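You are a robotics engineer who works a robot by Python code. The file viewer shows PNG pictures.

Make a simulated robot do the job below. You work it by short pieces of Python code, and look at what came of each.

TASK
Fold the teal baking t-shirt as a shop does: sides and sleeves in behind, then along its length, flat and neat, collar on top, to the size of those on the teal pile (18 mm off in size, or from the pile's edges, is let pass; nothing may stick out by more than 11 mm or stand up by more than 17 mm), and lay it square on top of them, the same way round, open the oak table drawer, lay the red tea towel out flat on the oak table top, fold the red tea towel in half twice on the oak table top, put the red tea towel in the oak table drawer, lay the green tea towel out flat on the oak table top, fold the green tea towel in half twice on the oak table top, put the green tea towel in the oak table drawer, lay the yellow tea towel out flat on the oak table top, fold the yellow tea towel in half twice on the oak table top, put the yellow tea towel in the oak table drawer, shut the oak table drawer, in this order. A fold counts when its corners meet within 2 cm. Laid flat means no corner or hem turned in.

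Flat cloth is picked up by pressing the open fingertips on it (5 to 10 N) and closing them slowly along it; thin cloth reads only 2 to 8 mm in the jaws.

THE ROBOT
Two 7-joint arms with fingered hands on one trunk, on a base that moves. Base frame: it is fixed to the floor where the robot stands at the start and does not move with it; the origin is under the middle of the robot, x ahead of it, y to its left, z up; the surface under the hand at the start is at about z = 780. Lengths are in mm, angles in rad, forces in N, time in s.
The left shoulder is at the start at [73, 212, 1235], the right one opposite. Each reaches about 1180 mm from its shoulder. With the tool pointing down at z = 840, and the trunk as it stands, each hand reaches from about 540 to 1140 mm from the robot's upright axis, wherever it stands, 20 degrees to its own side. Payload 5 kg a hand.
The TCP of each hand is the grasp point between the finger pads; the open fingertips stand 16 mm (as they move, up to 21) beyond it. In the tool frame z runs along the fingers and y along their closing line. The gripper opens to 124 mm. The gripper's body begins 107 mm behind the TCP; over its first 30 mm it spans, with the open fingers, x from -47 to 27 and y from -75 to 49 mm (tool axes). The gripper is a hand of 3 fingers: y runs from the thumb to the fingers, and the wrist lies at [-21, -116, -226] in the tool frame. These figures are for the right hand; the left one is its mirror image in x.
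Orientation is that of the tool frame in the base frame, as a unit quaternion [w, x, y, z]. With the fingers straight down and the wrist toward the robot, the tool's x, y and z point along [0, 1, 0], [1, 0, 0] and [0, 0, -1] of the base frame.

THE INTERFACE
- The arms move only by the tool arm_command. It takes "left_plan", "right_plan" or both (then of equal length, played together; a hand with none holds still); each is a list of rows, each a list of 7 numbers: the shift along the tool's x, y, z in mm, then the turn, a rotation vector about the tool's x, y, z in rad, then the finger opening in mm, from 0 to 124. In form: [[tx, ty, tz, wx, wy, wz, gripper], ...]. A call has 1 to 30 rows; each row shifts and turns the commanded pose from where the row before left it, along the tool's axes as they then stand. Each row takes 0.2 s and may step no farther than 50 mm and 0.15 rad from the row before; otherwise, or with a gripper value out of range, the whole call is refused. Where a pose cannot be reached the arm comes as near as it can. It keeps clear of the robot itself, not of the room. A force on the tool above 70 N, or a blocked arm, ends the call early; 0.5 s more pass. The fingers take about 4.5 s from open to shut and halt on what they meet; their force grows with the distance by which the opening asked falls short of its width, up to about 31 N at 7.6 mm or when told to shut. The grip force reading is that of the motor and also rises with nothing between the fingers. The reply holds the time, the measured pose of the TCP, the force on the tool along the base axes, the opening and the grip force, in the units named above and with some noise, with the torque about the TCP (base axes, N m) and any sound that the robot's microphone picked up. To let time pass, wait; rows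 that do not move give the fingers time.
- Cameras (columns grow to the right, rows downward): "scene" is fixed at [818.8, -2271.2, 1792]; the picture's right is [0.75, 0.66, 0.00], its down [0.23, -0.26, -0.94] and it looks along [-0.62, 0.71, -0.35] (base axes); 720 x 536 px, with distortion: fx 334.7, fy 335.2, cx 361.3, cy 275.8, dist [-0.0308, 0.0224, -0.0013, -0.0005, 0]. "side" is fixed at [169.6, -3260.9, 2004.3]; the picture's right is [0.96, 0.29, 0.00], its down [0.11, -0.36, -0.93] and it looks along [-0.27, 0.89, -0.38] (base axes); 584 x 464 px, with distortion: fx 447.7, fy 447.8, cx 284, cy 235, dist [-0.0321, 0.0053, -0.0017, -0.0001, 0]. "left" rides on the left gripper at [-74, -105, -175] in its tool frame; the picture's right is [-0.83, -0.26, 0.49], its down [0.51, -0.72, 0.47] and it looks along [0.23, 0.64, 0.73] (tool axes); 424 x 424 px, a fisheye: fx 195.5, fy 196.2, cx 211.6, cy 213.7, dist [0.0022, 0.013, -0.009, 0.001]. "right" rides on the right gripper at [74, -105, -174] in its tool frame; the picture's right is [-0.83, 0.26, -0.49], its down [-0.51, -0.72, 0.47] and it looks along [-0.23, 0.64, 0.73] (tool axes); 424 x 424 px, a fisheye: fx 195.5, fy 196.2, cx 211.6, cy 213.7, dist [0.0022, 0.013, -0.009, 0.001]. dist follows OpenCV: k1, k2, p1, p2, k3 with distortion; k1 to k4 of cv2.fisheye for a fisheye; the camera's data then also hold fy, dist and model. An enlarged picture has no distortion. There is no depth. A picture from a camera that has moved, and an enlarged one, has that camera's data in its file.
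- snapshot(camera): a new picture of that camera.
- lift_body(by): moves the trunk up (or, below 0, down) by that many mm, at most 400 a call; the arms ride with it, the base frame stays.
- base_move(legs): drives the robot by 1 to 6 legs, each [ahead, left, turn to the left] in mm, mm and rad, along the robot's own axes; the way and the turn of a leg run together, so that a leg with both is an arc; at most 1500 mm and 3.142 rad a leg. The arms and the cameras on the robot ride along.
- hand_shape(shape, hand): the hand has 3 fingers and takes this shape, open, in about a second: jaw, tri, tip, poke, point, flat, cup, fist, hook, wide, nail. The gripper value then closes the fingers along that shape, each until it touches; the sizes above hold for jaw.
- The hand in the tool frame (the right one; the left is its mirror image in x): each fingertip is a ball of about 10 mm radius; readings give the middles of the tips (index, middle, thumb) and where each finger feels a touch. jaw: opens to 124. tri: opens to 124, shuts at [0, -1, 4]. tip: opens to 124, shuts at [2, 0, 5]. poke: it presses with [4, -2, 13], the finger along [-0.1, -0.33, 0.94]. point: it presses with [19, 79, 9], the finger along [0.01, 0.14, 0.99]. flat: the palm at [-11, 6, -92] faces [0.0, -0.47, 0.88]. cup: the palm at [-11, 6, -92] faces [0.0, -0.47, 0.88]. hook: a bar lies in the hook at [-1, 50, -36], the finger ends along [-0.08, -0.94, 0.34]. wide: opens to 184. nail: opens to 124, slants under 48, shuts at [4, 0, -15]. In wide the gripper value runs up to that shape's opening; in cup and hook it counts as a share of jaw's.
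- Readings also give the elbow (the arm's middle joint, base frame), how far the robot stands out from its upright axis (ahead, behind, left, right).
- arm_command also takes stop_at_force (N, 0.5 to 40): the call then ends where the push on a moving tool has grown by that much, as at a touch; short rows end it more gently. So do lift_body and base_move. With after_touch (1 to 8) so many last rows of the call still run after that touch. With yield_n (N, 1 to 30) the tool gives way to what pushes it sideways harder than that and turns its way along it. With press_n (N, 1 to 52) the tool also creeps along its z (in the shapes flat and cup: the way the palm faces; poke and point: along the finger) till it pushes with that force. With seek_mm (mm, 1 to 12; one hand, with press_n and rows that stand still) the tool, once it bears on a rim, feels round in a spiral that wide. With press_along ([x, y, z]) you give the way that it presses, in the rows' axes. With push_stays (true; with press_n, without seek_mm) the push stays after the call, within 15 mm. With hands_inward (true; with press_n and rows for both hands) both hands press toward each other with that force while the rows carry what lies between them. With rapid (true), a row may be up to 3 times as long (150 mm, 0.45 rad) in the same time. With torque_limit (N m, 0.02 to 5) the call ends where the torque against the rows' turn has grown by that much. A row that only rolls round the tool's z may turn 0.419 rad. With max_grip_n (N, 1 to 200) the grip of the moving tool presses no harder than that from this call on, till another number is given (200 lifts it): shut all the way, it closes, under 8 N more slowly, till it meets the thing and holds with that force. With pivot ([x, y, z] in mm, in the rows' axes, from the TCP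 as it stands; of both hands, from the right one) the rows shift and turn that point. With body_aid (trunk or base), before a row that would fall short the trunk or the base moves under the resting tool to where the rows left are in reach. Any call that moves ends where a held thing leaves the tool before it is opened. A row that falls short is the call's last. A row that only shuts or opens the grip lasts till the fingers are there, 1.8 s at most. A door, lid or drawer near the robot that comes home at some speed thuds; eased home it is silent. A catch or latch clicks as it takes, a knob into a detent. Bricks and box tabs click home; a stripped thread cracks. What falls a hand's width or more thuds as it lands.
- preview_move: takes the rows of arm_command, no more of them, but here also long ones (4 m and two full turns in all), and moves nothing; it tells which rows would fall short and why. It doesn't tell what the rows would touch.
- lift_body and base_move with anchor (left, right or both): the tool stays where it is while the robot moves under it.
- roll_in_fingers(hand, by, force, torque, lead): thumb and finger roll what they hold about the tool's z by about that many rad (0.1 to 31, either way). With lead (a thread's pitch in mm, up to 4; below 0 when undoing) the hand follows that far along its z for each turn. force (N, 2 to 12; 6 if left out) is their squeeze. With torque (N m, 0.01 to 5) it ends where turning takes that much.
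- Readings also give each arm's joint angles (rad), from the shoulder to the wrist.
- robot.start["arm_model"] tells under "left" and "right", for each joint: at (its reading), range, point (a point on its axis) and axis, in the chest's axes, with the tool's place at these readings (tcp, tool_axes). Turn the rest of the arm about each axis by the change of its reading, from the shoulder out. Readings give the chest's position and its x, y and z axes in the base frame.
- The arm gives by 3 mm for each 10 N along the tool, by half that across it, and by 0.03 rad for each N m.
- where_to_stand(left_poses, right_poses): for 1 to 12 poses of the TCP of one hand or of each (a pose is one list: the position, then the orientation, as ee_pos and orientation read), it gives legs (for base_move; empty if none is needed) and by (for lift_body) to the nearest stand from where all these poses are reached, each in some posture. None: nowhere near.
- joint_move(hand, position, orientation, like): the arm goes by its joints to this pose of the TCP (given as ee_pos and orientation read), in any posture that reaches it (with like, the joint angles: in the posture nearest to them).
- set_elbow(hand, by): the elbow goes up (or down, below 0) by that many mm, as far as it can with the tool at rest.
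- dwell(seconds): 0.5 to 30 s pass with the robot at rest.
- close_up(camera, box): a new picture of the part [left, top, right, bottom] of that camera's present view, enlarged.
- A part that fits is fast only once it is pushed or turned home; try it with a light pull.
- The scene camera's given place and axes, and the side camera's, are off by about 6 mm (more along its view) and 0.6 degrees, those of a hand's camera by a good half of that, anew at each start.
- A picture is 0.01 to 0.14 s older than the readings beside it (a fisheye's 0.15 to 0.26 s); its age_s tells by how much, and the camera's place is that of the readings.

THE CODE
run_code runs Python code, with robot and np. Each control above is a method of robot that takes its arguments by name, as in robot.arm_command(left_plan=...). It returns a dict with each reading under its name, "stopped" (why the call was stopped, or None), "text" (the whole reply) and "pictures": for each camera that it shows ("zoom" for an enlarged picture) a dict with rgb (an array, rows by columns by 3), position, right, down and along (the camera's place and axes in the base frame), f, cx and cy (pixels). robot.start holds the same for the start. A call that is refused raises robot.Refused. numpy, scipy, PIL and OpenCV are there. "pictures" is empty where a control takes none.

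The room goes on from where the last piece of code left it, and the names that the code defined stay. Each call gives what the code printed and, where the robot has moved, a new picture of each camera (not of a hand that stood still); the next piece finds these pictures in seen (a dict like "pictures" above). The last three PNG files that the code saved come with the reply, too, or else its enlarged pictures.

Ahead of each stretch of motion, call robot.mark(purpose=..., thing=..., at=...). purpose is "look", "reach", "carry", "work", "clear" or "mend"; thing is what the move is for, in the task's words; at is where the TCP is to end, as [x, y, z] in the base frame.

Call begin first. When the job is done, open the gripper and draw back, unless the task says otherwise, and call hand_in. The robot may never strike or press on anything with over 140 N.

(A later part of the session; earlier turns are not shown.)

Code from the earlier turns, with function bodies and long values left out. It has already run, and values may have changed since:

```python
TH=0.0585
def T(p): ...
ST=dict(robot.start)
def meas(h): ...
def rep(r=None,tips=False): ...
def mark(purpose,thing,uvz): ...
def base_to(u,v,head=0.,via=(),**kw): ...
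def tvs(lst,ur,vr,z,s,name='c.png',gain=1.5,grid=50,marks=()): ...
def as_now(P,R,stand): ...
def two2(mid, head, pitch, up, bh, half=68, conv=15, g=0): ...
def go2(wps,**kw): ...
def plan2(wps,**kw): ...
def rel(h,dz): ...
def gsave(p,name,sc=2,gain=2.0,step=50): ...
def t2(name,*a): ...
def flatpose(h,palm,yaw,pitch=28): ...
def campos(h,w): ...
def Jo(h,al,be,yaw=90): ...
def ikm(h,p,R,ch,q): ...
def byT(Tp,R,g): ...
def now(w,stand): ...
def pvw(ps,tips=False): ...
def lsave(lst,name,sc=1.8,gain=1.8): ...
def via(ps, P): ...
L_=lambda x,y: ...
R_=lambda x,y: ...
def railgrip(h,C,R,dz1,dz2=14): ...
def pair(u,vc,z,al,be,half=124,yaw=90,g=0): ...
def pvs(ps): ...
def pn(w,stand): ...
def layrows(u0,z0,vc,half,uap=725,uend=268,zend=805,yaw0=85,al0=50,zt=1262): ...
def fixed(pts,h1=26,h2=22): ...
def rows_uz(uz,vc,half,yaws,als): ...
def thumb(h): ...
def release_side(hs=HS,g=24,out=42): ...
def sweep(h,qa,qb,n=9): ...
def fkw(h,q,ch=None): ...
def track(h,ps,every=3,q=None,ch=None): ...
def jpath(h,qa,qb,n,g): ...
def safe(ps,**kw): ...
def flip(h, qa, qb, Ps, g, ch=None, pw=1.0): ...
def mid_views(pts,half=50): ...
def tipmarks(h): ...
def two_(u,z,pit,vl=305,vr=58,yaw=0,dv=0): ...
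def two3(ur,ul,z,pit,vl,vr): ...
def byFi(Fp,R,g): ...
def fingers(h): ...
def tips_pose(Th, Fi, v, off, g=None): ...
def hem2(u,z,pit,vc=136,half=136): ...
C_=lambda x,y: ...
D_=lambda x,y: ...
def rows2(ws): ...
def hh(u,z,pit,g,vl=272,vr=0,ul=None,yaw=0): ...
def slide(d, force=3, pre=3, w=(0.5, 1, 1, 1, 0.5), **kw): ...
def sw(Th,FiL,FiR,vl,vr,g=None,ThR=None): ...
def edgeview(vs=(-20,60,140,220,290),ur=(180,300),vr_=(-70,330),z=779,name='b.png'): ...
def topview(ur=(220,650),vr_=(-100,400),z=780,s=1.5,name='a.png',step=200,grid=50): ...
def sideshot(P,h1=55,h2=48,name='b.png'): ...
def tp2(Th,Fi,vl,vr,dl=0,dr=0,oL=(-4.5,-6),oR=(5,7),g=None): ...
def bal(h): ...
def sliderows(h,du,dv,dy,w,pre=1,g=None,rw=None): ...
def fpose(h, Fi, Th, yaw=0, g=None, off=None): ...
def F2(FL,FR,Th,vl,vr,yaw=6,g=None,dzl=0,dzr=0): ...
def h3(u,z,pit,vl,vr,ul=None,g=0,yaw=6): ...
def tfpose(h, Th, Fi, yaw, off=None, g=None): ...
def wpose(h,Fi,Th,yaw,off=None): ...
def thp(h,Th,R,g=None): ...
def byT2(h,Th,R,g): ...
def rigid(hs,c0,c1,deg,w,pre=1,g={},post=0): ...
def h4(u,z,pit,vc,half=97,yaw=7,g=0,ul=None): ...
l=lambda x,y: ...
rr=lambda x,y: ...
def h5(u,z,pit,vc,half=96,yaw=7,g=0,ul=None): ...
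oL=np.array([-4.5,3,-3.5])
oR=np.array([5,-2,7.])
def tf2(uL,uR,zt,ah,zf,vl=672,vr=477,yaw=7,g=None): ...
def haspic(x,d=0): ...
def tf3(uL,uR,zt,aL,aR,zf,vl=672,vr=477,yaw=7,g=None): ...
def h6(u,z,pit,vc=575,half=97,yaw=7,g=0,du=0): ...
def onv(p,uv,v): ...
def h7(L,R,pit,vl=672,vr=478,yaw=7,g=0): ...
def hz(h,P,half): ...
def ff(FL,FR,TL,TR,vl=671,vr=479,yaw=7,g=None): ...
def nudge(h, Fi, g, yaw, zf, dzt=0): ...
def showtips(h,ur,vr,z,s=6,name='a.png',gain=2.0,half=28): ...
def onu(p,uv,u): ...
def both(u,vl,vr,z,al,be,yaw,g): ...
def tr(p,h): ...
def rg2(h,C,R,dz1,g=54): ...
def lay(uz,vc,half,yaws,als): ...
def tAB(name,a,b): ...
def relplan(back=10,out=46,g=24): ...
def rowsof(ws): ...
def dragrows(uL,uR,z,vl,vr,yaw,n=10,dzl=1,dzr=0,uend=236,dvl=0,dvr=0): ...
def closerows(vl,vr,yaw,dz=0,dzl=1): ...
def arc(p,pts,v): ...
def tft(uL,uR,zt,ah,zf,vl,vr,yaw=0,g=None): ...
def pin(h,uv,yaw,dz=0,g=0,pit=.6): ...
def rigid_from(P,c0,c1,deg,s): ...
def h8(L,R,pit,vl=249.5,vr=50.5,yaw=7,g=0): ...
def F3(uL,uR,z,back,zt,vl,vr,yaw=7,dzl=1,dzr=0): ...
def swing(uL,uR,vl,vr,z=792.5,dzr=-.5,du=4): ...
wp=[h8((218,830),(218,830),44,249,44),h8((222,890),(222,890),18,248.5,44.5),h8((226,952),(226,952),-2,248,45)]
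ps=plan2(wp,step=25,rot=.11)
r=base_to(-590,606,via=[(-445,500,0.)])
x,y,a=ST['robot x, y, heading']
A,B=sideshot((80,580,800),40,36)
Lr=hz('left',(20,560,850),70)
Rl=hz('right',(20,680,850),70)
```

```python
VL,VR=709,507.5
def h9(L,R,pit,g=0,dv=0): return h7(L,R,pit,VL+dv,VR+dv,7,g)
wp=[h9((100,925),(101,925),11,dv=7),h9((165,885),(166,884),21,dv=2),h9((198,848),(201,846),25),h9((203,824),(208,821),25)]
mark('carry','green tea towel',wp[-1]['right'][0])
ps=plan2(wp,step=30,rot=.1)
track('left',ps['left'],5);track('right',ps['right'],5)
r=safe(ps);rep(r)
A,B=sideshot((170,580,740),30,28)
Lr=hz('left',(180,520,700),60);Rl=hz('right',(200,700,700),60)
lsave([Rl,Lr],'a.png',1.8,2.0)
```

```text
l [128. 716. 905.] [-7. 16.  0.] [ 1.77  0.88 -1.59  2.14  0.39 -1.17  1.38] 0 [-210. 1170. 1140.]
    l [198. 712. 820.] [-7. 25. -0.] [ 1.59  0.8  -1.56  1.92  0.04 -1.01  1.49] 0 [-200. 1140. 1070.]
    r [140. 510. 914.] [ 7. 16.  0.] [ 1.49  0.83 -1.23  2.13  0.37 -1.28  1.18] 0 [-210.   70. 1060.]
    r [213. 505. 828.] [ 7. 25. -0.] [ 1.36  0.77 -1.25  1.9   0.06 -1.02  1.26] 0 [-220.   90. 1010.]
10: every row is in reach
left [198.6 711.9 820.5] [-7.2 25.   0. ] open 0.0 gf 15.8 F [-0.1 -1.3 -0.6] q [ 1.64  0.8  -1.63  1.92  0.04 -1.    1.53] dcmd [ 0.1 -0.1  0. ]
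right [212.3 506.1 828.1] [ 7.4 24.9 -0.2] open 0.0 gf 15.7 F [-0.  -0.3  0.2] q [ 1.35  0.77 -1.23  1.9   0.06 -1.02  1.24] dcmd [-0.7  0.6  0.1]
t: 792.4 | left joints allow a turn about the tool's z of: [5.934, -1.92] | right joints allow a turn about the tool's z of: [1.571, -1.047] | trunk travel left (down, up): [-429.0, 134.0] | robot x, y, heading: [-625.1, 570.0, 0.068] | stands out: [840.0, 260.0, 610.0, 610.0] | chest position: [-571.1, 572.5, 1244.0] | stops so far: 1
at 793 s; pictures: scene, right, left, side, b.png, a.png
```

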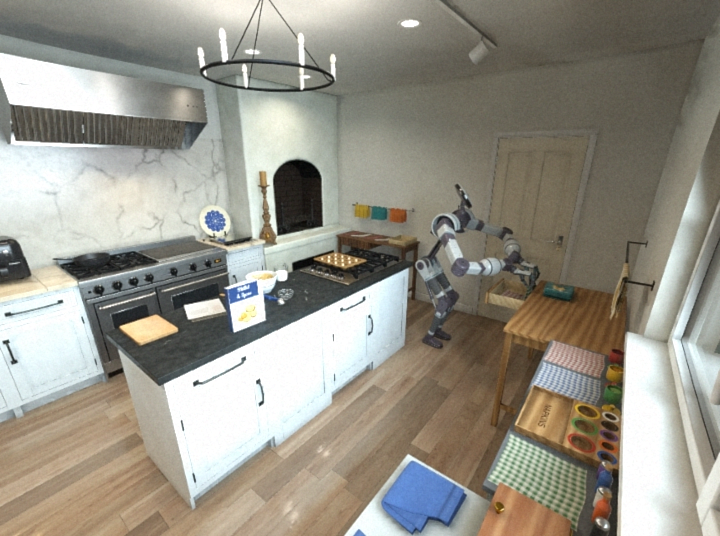

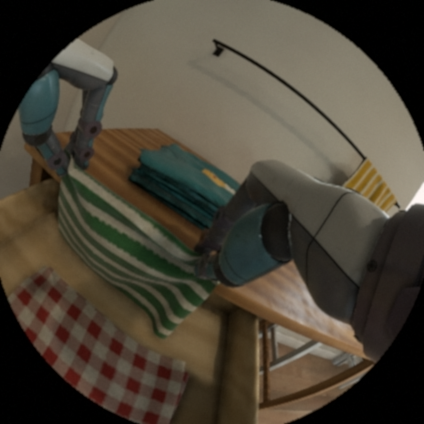

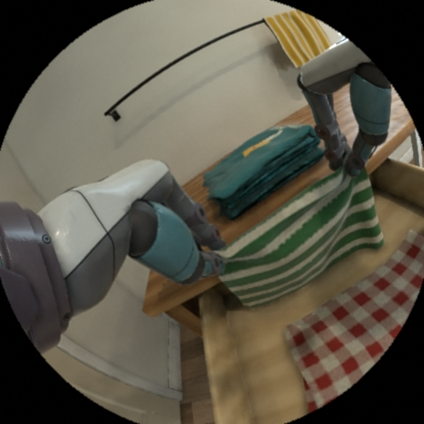

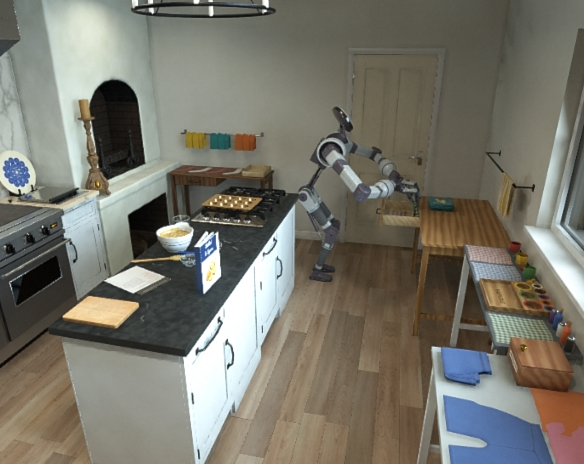

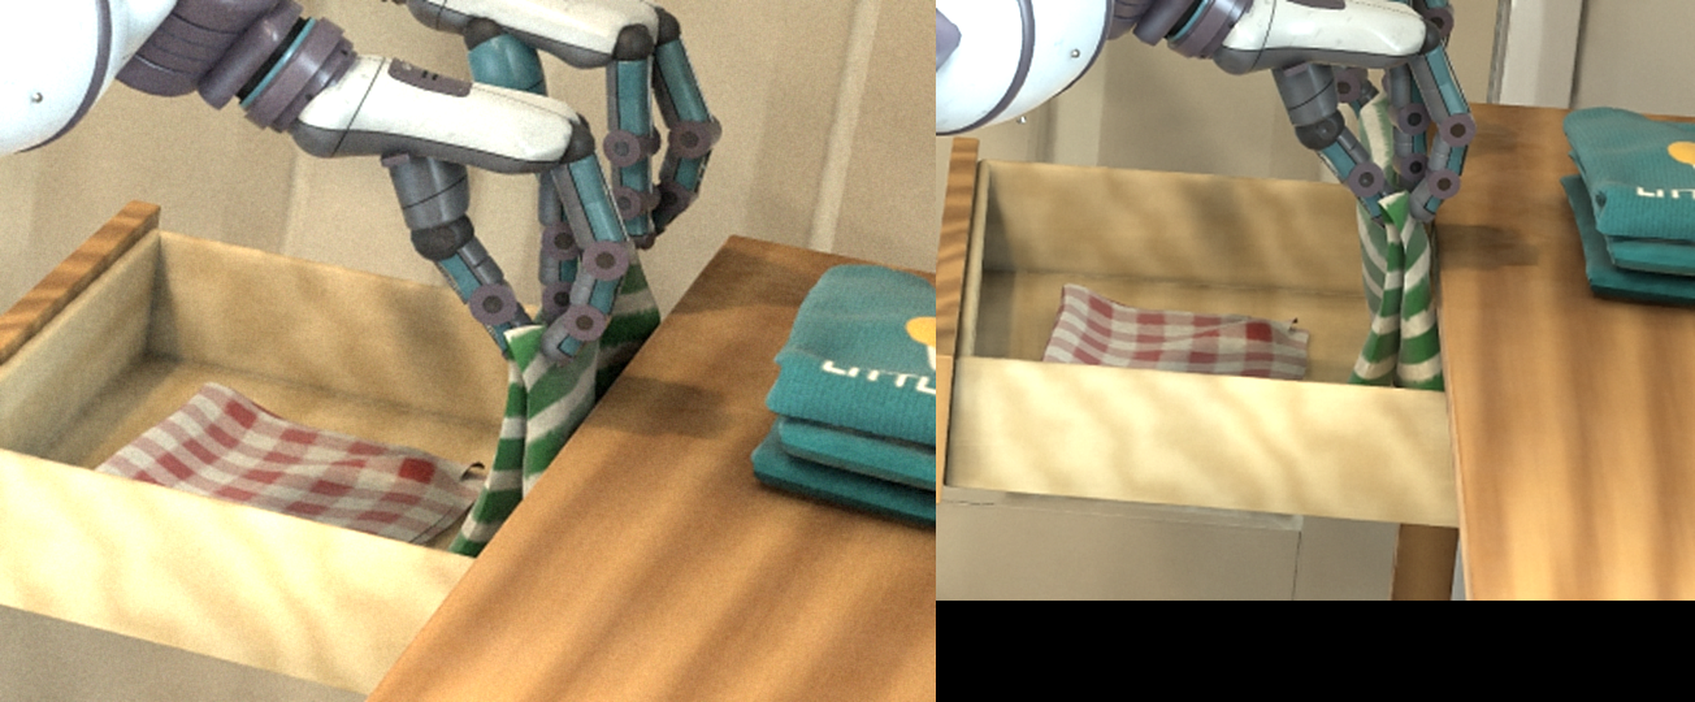

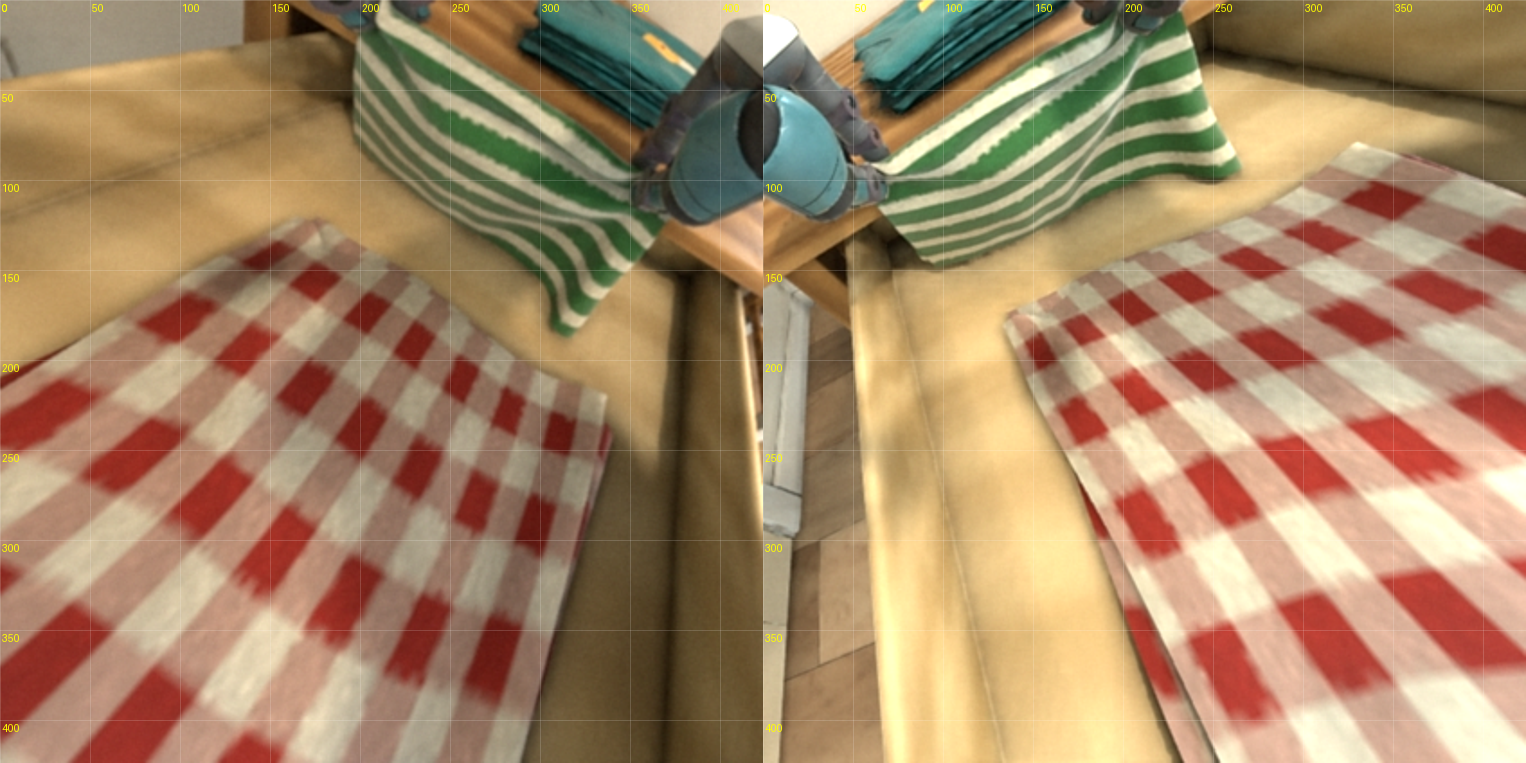

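```python
Rt=tr(Rl,'right');Lt=tr(Lr,'left')
t2('green lowR',(Rt,(314,187)),(Lt,(265,95)))
t2('green lowL',(Rt,(197,80)),(Lt,(91,146)))
t2('red farR',(Rt,(336,219)),(Lt,(330,79)))
t2('red farL',(Rt,(160,122)),(Lt,(134,176)))
```

```text
green lowR [174.8 485.8 666.7] [3.0, 3.0]
green lowL [253.4 739.2 638. ] [4.8, 4.8]
red farR [142.6 453.  694.4] [2.7, 2.7]
red farL [157.4 687.7 674.2] [0.7, 0.7]
at 793 s; pictures: none, as the robot has not moved
```

```python
wp=[h9((183,815),(184,813),25),h9((158,809),(159,807),25),h9((133,800),(134,798),25),h9((108,787),(110,785),25)]
mark('carry','green tea towel',(45,505,708))
r=safe(plan2(wp,n=7));rep(r)
A,B=sideshot((130,580,730),30,28)
Lr=hz('left',(160,500,690),50);Rl=hz('right',(180,700,690),50)
lsave([Rl,Lr],'a.png',1.8,2.0)
```

```text
7: every row is in reach
left [103.8 712.1 783.7] [-7.2 25.   0. ] open 0.0 gf 16.2 F [-0.2 -0.7 -0.7] q [ 1.54  0.86 -1.68  2.09 -0.12 -1.12  1.62] dcmd [0.3 0.1 0.2]
right [114.2 505.4 792.5] [ 7.4 25.  -0.3] open 0.0 gf 15.7 F [ 0.1 -0.6 -0.2] q [ 1.22  0.84 -1.27  2.09 -0.1  -1.11  1.35] dcmd [-0.8 -0.1  0.5]
t: 794.9 | left joints allow a turn about the tool's z of: [1.571, -1.396] | right joints allow a turn about the tool's z of: [1.745, -1.396] | trunk travel left (down, up): [-429.0, 134.0] | robot x, y, heading: [-625.1, 570.0, 0.068] | stands out: [740.0, 260.0, 630.0, 630.0] | chest position: [-571.1, 572.6, 1243.9] | stops so far: 1
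at 795 s; pictures: scene, right, left, side, b.png, a.png
```

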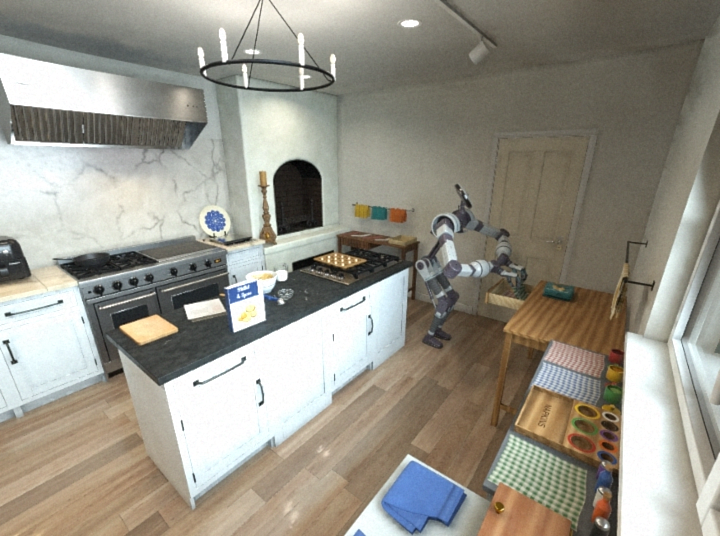

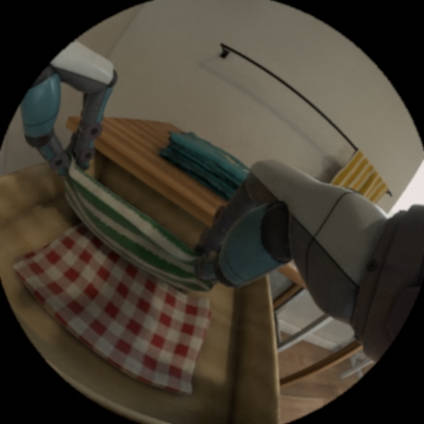

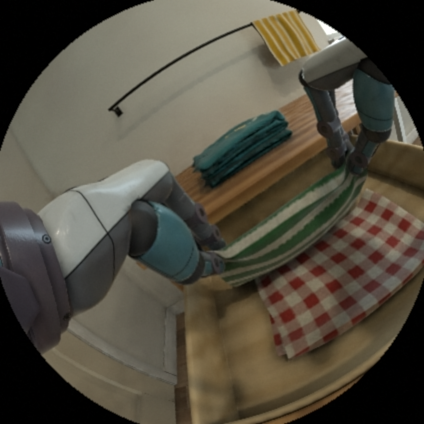

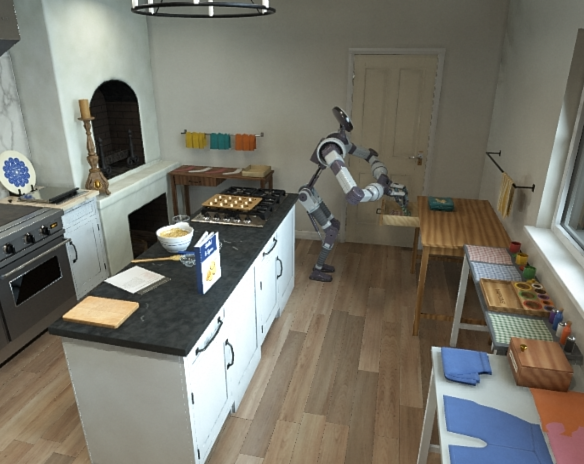

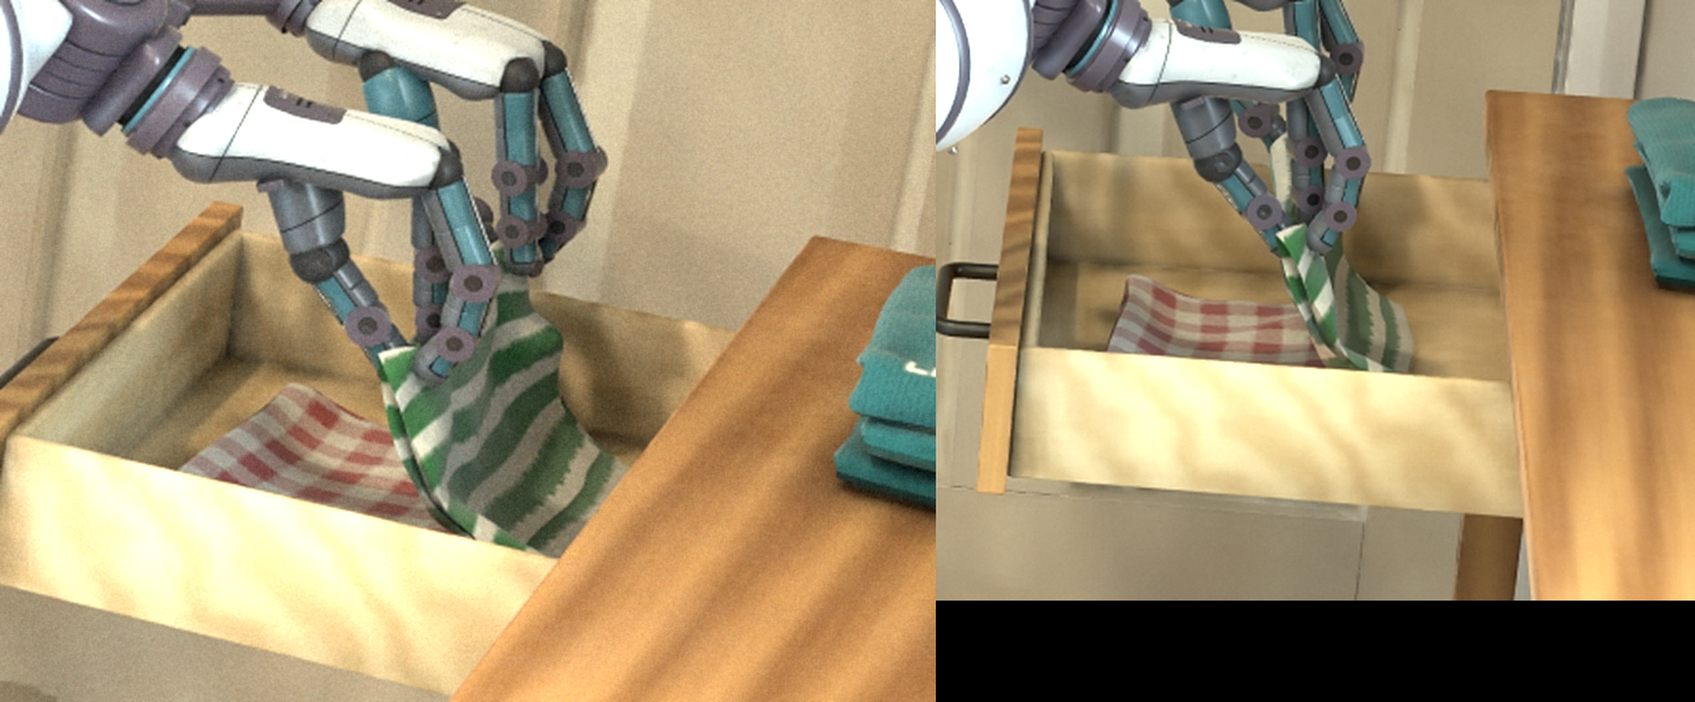

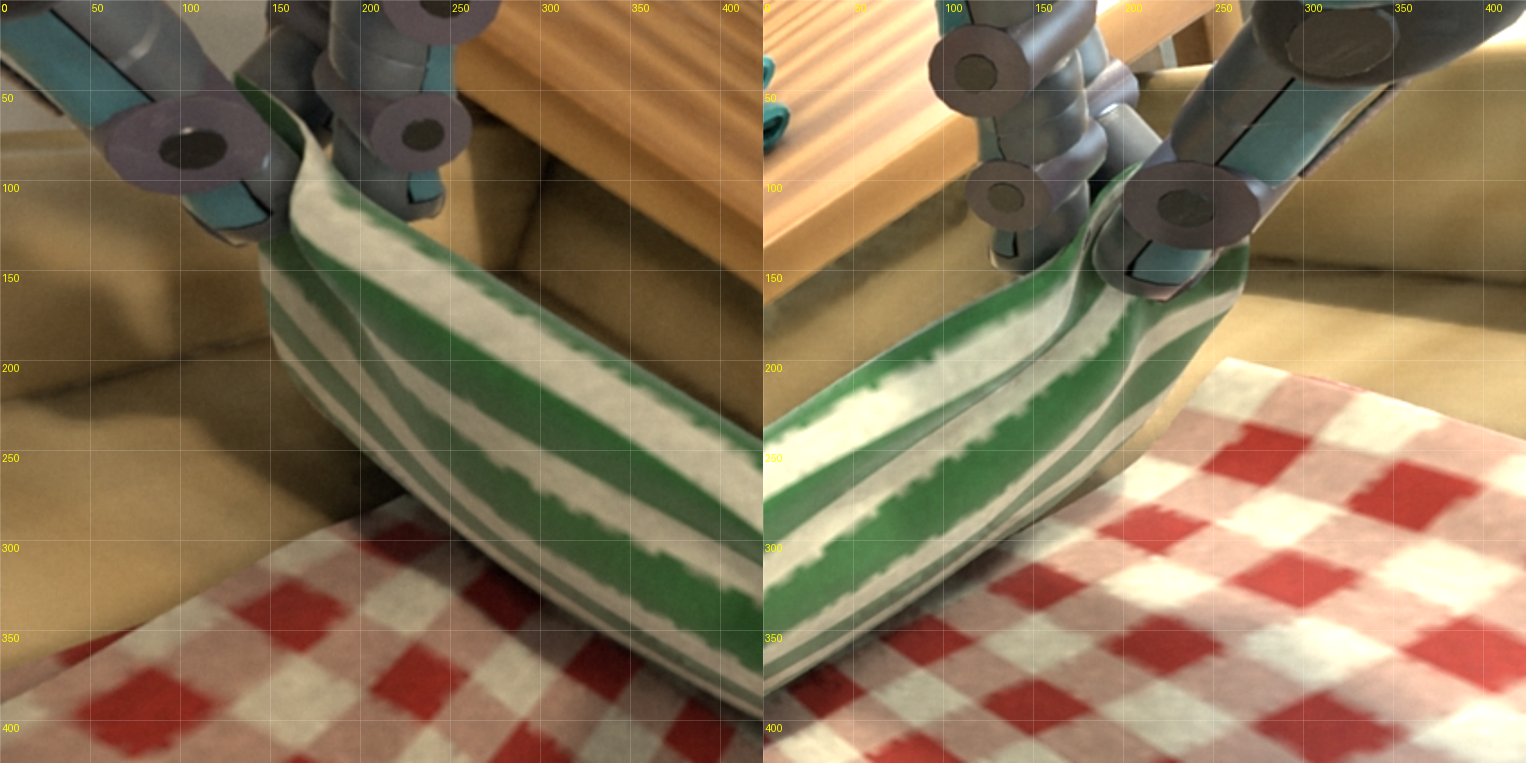

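```python
wp=[h9((84,769),(86,768),24),h9((62,746),(64,746),22),h9((47,724),(49,726),19),h9((41,709),(43,713),16)]
r=safe(plan2(wp,n=7));rep(r,True)
A,B=sideshot((100,580,710),28,26)
Lr=hz('left',(60,500,700),55);Rl=hz('right',(70,700,700),55)
lsave([Rl,Lr],'a.png',1.8,2.0)
```

```text
7: every row is in reach
left [ 36.2 711.9 705.9] [-7.1 16.3  0.2] open 0.0 gf 16.2 F [ 0.4 -0.4 -0.8] q [ 1.45  0.85 -1.73  2.1  -0.09 -1.14  1.62] dcmd [-0.3 -0.1  0.4]
    tips [[-10.8, 6.4, 6.2], [15.5, 6.0, 4.6], [-1.2, -13.6, 4.7]] [[42.7, 700.2, 701.7], [45.1, 726.4, 703.2], [24.4, 712.2, 697.6]]
right [ 47.6 506.  720. ] [ 7.1 15.9  0.1] open 0.0 gf 15.9 F [ 0.2 -0.5  0.1] q [ 1.14  0.85 -1.31  2.1  -0.06 -1.14  1.35] dcmd [-0.4  0.5  0. ]
    tips [[9.9, 6.4, 5.3], [-15.8, 6.1, 6.4], [1.3, -13.6, 5.1]] [[53.9, 516.8, 716.7], [57.1, 491.3, 715.5], [35.8, 505.8, 711.4]]
t: 797.1 | left joints allow a turn about the tool's z of: [1.571, -1.745] | right joints allow a turn about the tool's z of: [1.745, -1.396] | trunk travel left (down, up): [-429.0, 134.0] | robot x, y, heading: [-625.1, 570.0, 0.068] | stands out: [680.0, 260.0, 630.0, 630.0] | chest position: [-571.1, 572.6, 1243.9] | stops so far: 1
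at 797 s; pictures: scene, right, left, side, b.png, a.png
```

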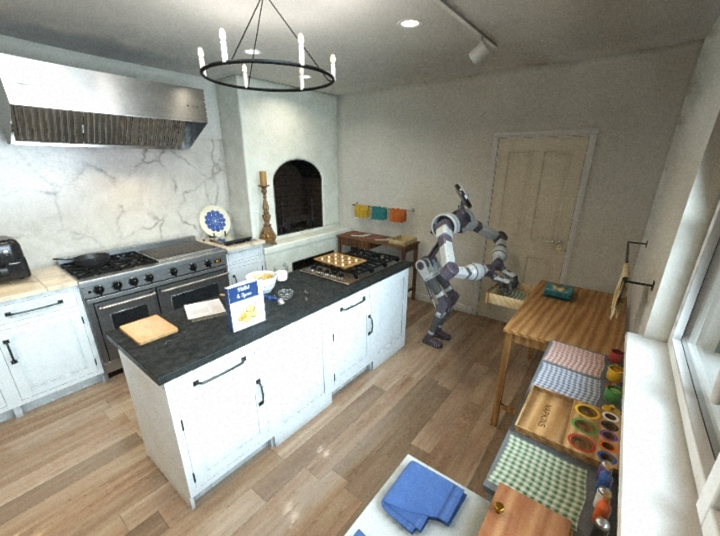

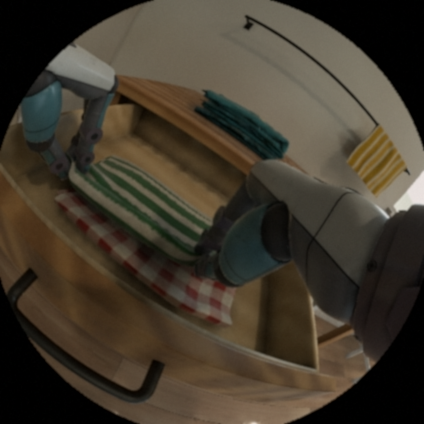

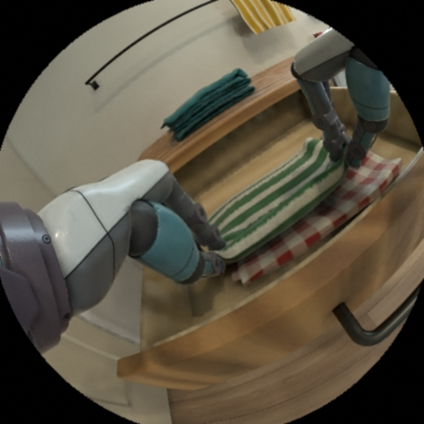

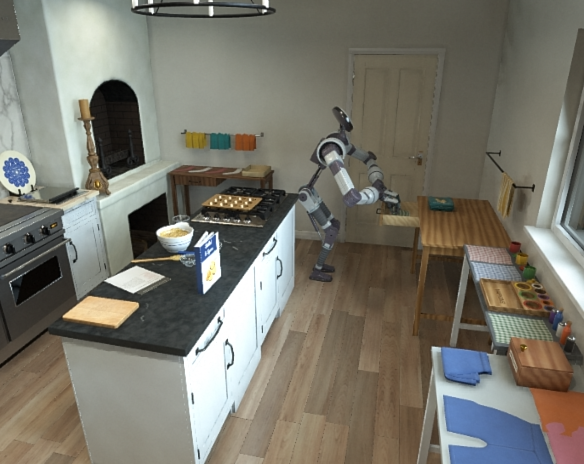

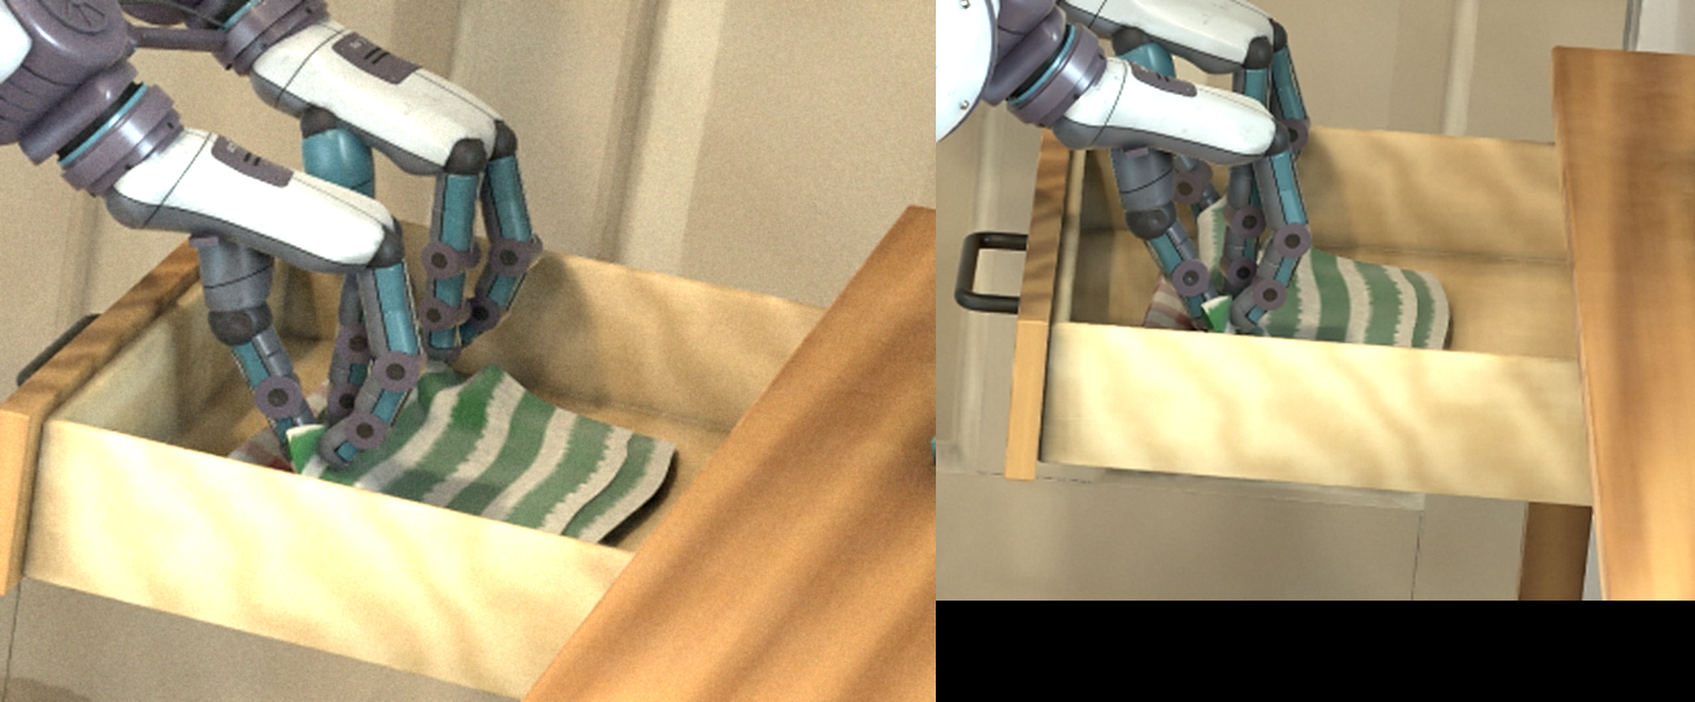

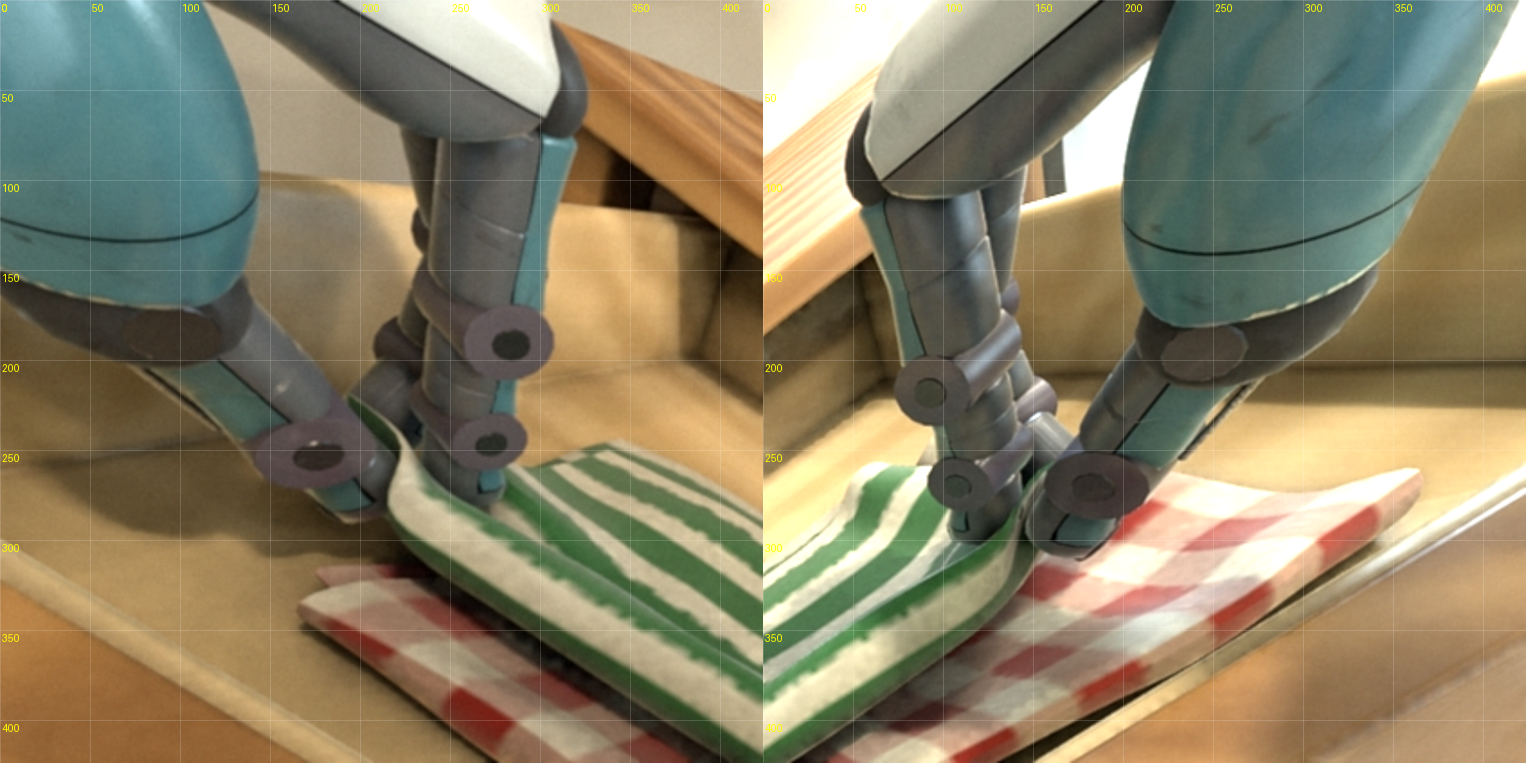

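```python
wp=[ff((48.5,706),(50.5,709),(14,704),(16,707),710,506),ff((46,703),(48,706),(-3,712),(-1,715),710,506)]
mark('clear','green tea towel',(30,505,790))
r=safe(plan2(wp,n=6),max_grip_n=16);rep(r,True)
A,B=sideshot((100,580,710),28,26)
Lr=hz('left',(60,500,700),55);Rl=hz('right',(70,700,700),55)
lsave([Rl,Lr],'a.png',1.8,2.0)
```

```text
6: every row is in reach
left [ 18.1 715.9 708. ] [ -6.9 -10.2  -0.2] open 27.8 gf 0.1 F [-0.4 -0.5 -0.5] q [ 1.64  0.81 -1.73  2.02  0.63 -1.14  1.33] dcmd [ 0.3 -0.  -0.1]
    tips [[-9.2, 23.6, 5.0], [15.8, 24.0, 4.6], [0.5, -25.2, 4.4]] [[39.1, 704.0, 698.9], [42.6, 728.8, 699.2], [-7.2, 719.4, 708.1]]
right [ 29.  502.3 722.2] [  7.2 -10.4   0.1] open 25.3 gf 0.1 F [-0.  -0.6  0.3] q [ 1.31  0.8  -1.29  2.02  0.59 -1.31  1.1 ] dcmd [-0.2  1.2  0.6]
    tips [[7.8, 24.3, 5.0], [-15.7, 22.6, 4.7], [-0.4, -23.8, 3.9]] [[50.9, 512.9, 712.9], [52.2, 489.4, 713.5], [5.1, 498.9, 722.7]]
t: 798.8 | left joints allow a turn about the tool's z of: [4.014, -1.92] | right joints allow a turn about the tool's z of: [1.92, -3.84] | trunk travel left (down, up): [-429.0, 134.0] | robot x, y, heading: [-625.1, 570.0, 0.068] | stands out: [700.0, 260.0, 610.0, 610.0] | chest position: [-571.0, 573.0, 1243.2] | stops so far: 1
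at 799 s; pictures: scene, right, left, side, b.png, a.png
```

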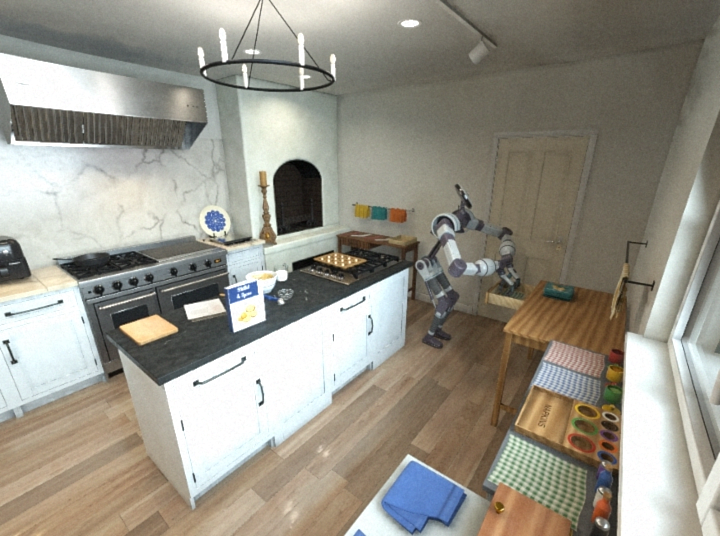

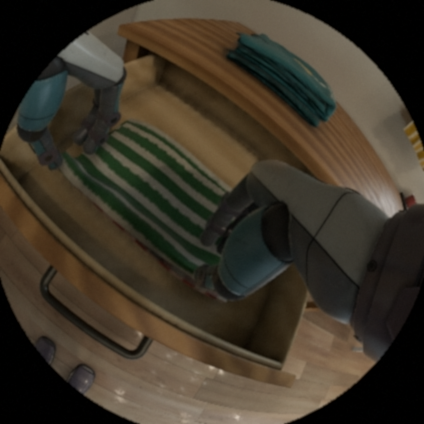

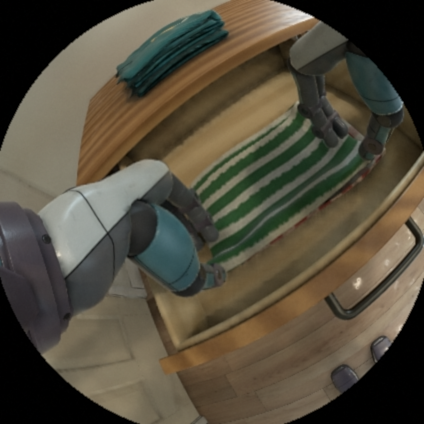

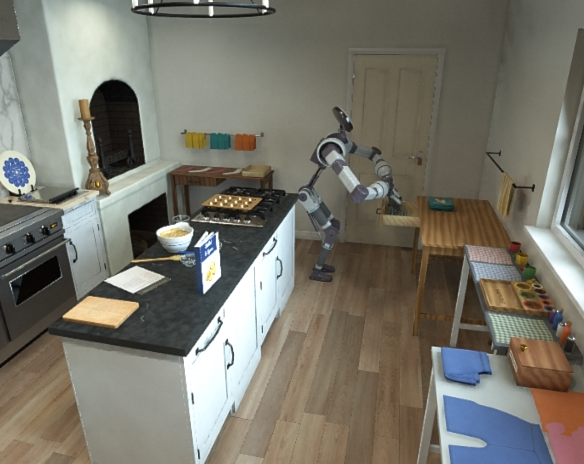

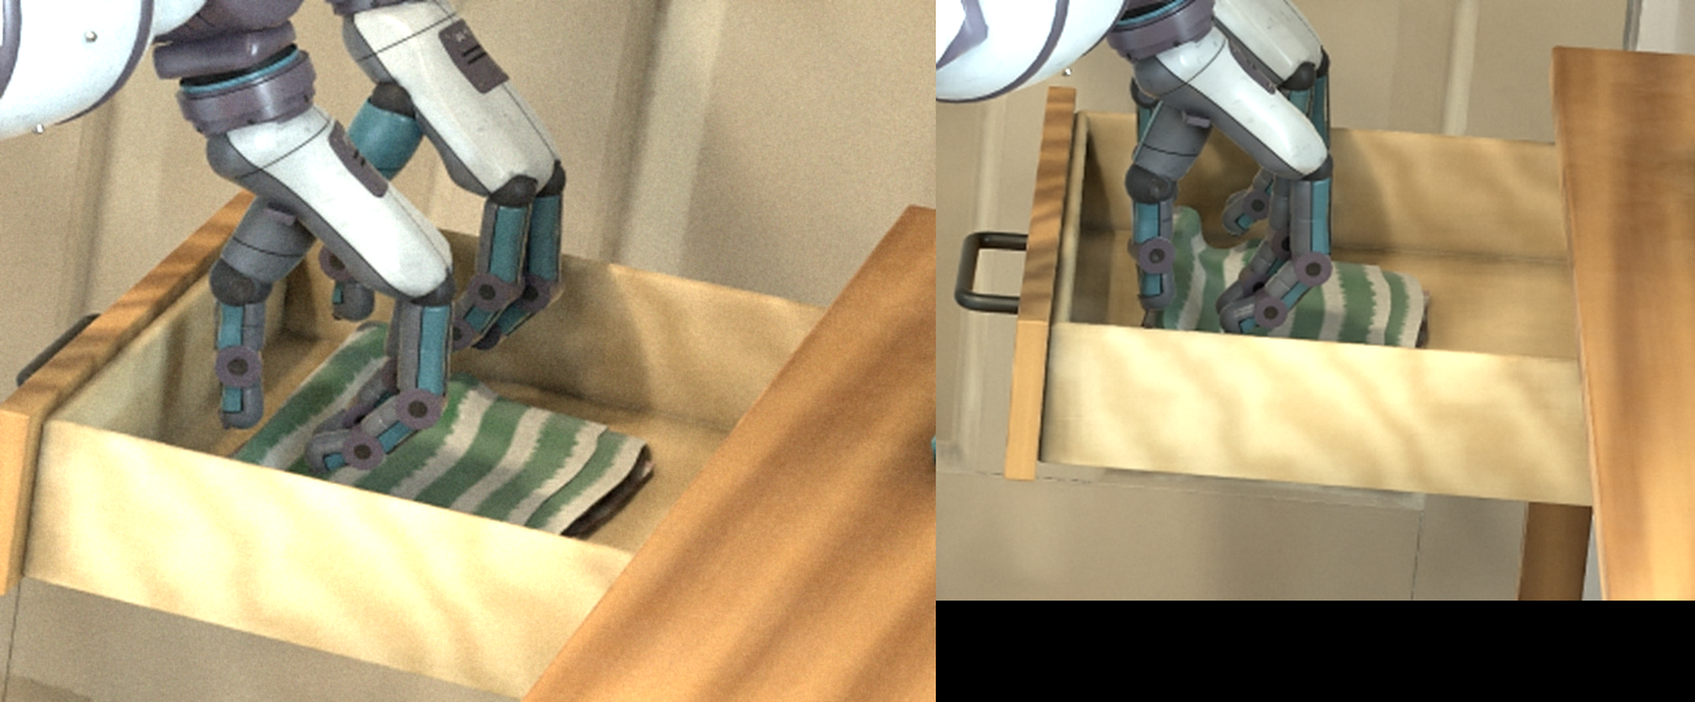

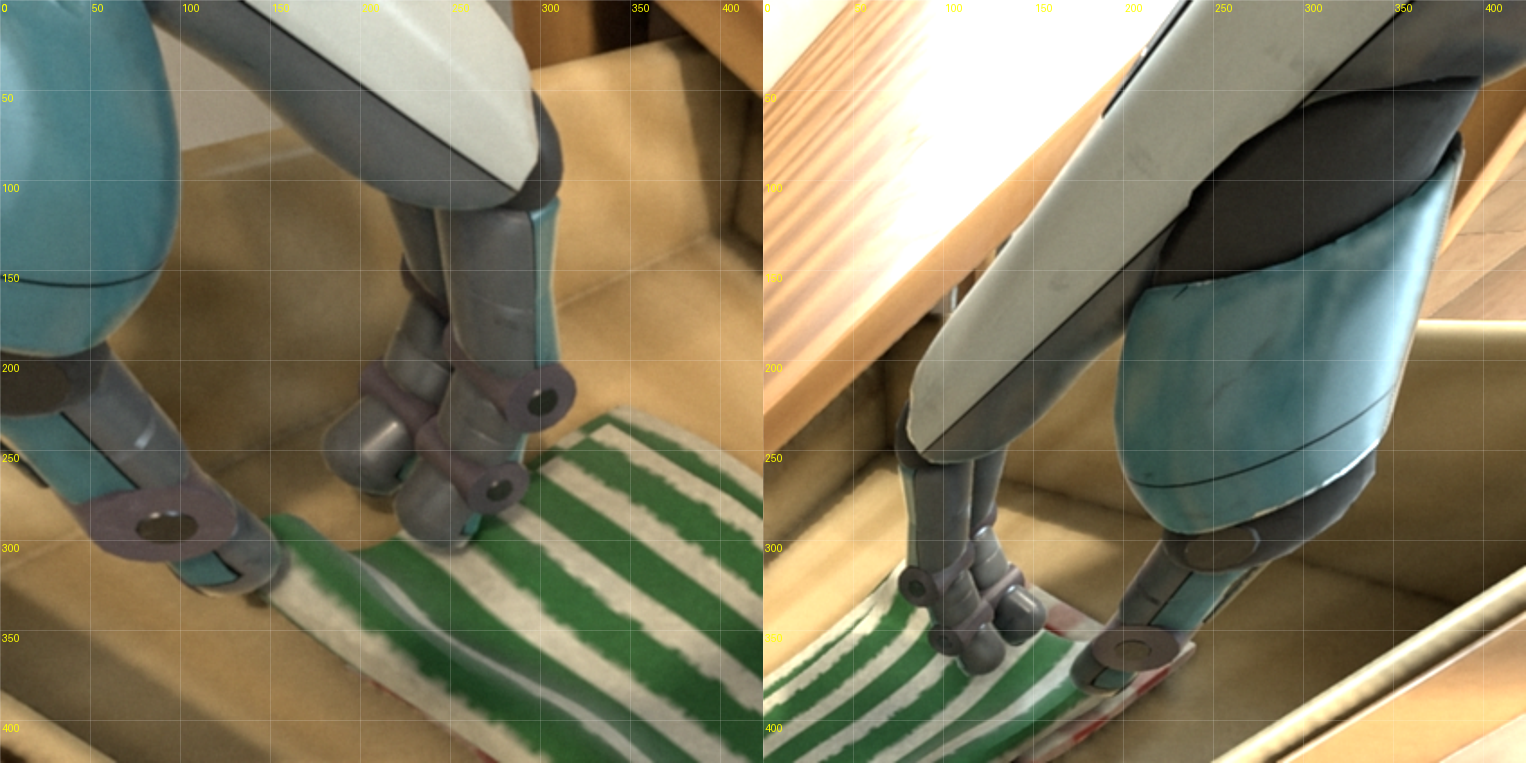

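```python
wp=[ff((62,752),(64,755),(14,760),(16,763),705,510)]
r=safe(plan2(wp,n=4));rep(r,True)
A,B=sideshot((100,620,690),26,24)
Lr=hz('left',(140,480,695),32);Rl=hz('right',(140,725,680),25)
lsave([Rl,Lr],'a.png',1.8,2.0)
Lw=hz('left',(80,580,690),85);Rw=hz('right',(80,620,690),85)
tvs([tr(Lw,'left'),tr(Rw,'right')],(-40,220),(410,780),682,2.1,'c.png',2.0)
```

```text
4: every row is in reach
left [ 33.5 711.2 756.8] [-6.9 -9.5 -0. ] open 30.1 gf 0.0 F [-0.6 -0.1 -0.8] q [ 1.7   0.81 -1.7   2.05  0.7  -1.19  1.31] dcmd [-0.6  0.3  0.2]
    tips [[-9.6, 25.7, 4.4], [15.8, 24.0, 4.6], [0.4, -25.3, 2.7]] [[56.8, 698.7, 748.2], [58.2, 724.1, 748.3], [8.4, 714.6, 758.3]]
right [ 45.4 505.6 770.8] [ 7.2 -9.7 -0. ] open 29.0 gf 0.1 F [-0.  -0.7  0.1] q [ 1.37  0.79 -1.26  2.04  0.65 -1.37  1.09] dcmd [-0.2  0.5  0.7]
    tips [[7.8, 24.3, 5.0], [-15.8, 23.3, 5.0], [0.9, -26.4, 4.0]] [[67.4, 516.2, 761.8], [69.4, 492.7, 761.9], [18.8, 503.2, 771.3]]
t: 800.2 | left joints allow a turn about the tool's z of: [4.014, -1.92] | right joints allow a turn about the tool's z of: [1.92, -4.014] | trunk travel left (down, up): [-429.0, 134.0] | robot x, y, heading: [-625.1, 570.0, 0.068] | stands out: [710.0, 260.0, 610.0, 610.0] | chest position: [-571.4, 572.4, 1244.1] | stops so far: 1
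at 800 s; pictures: scene, right, left, side, b.png, a.png, c.png
```

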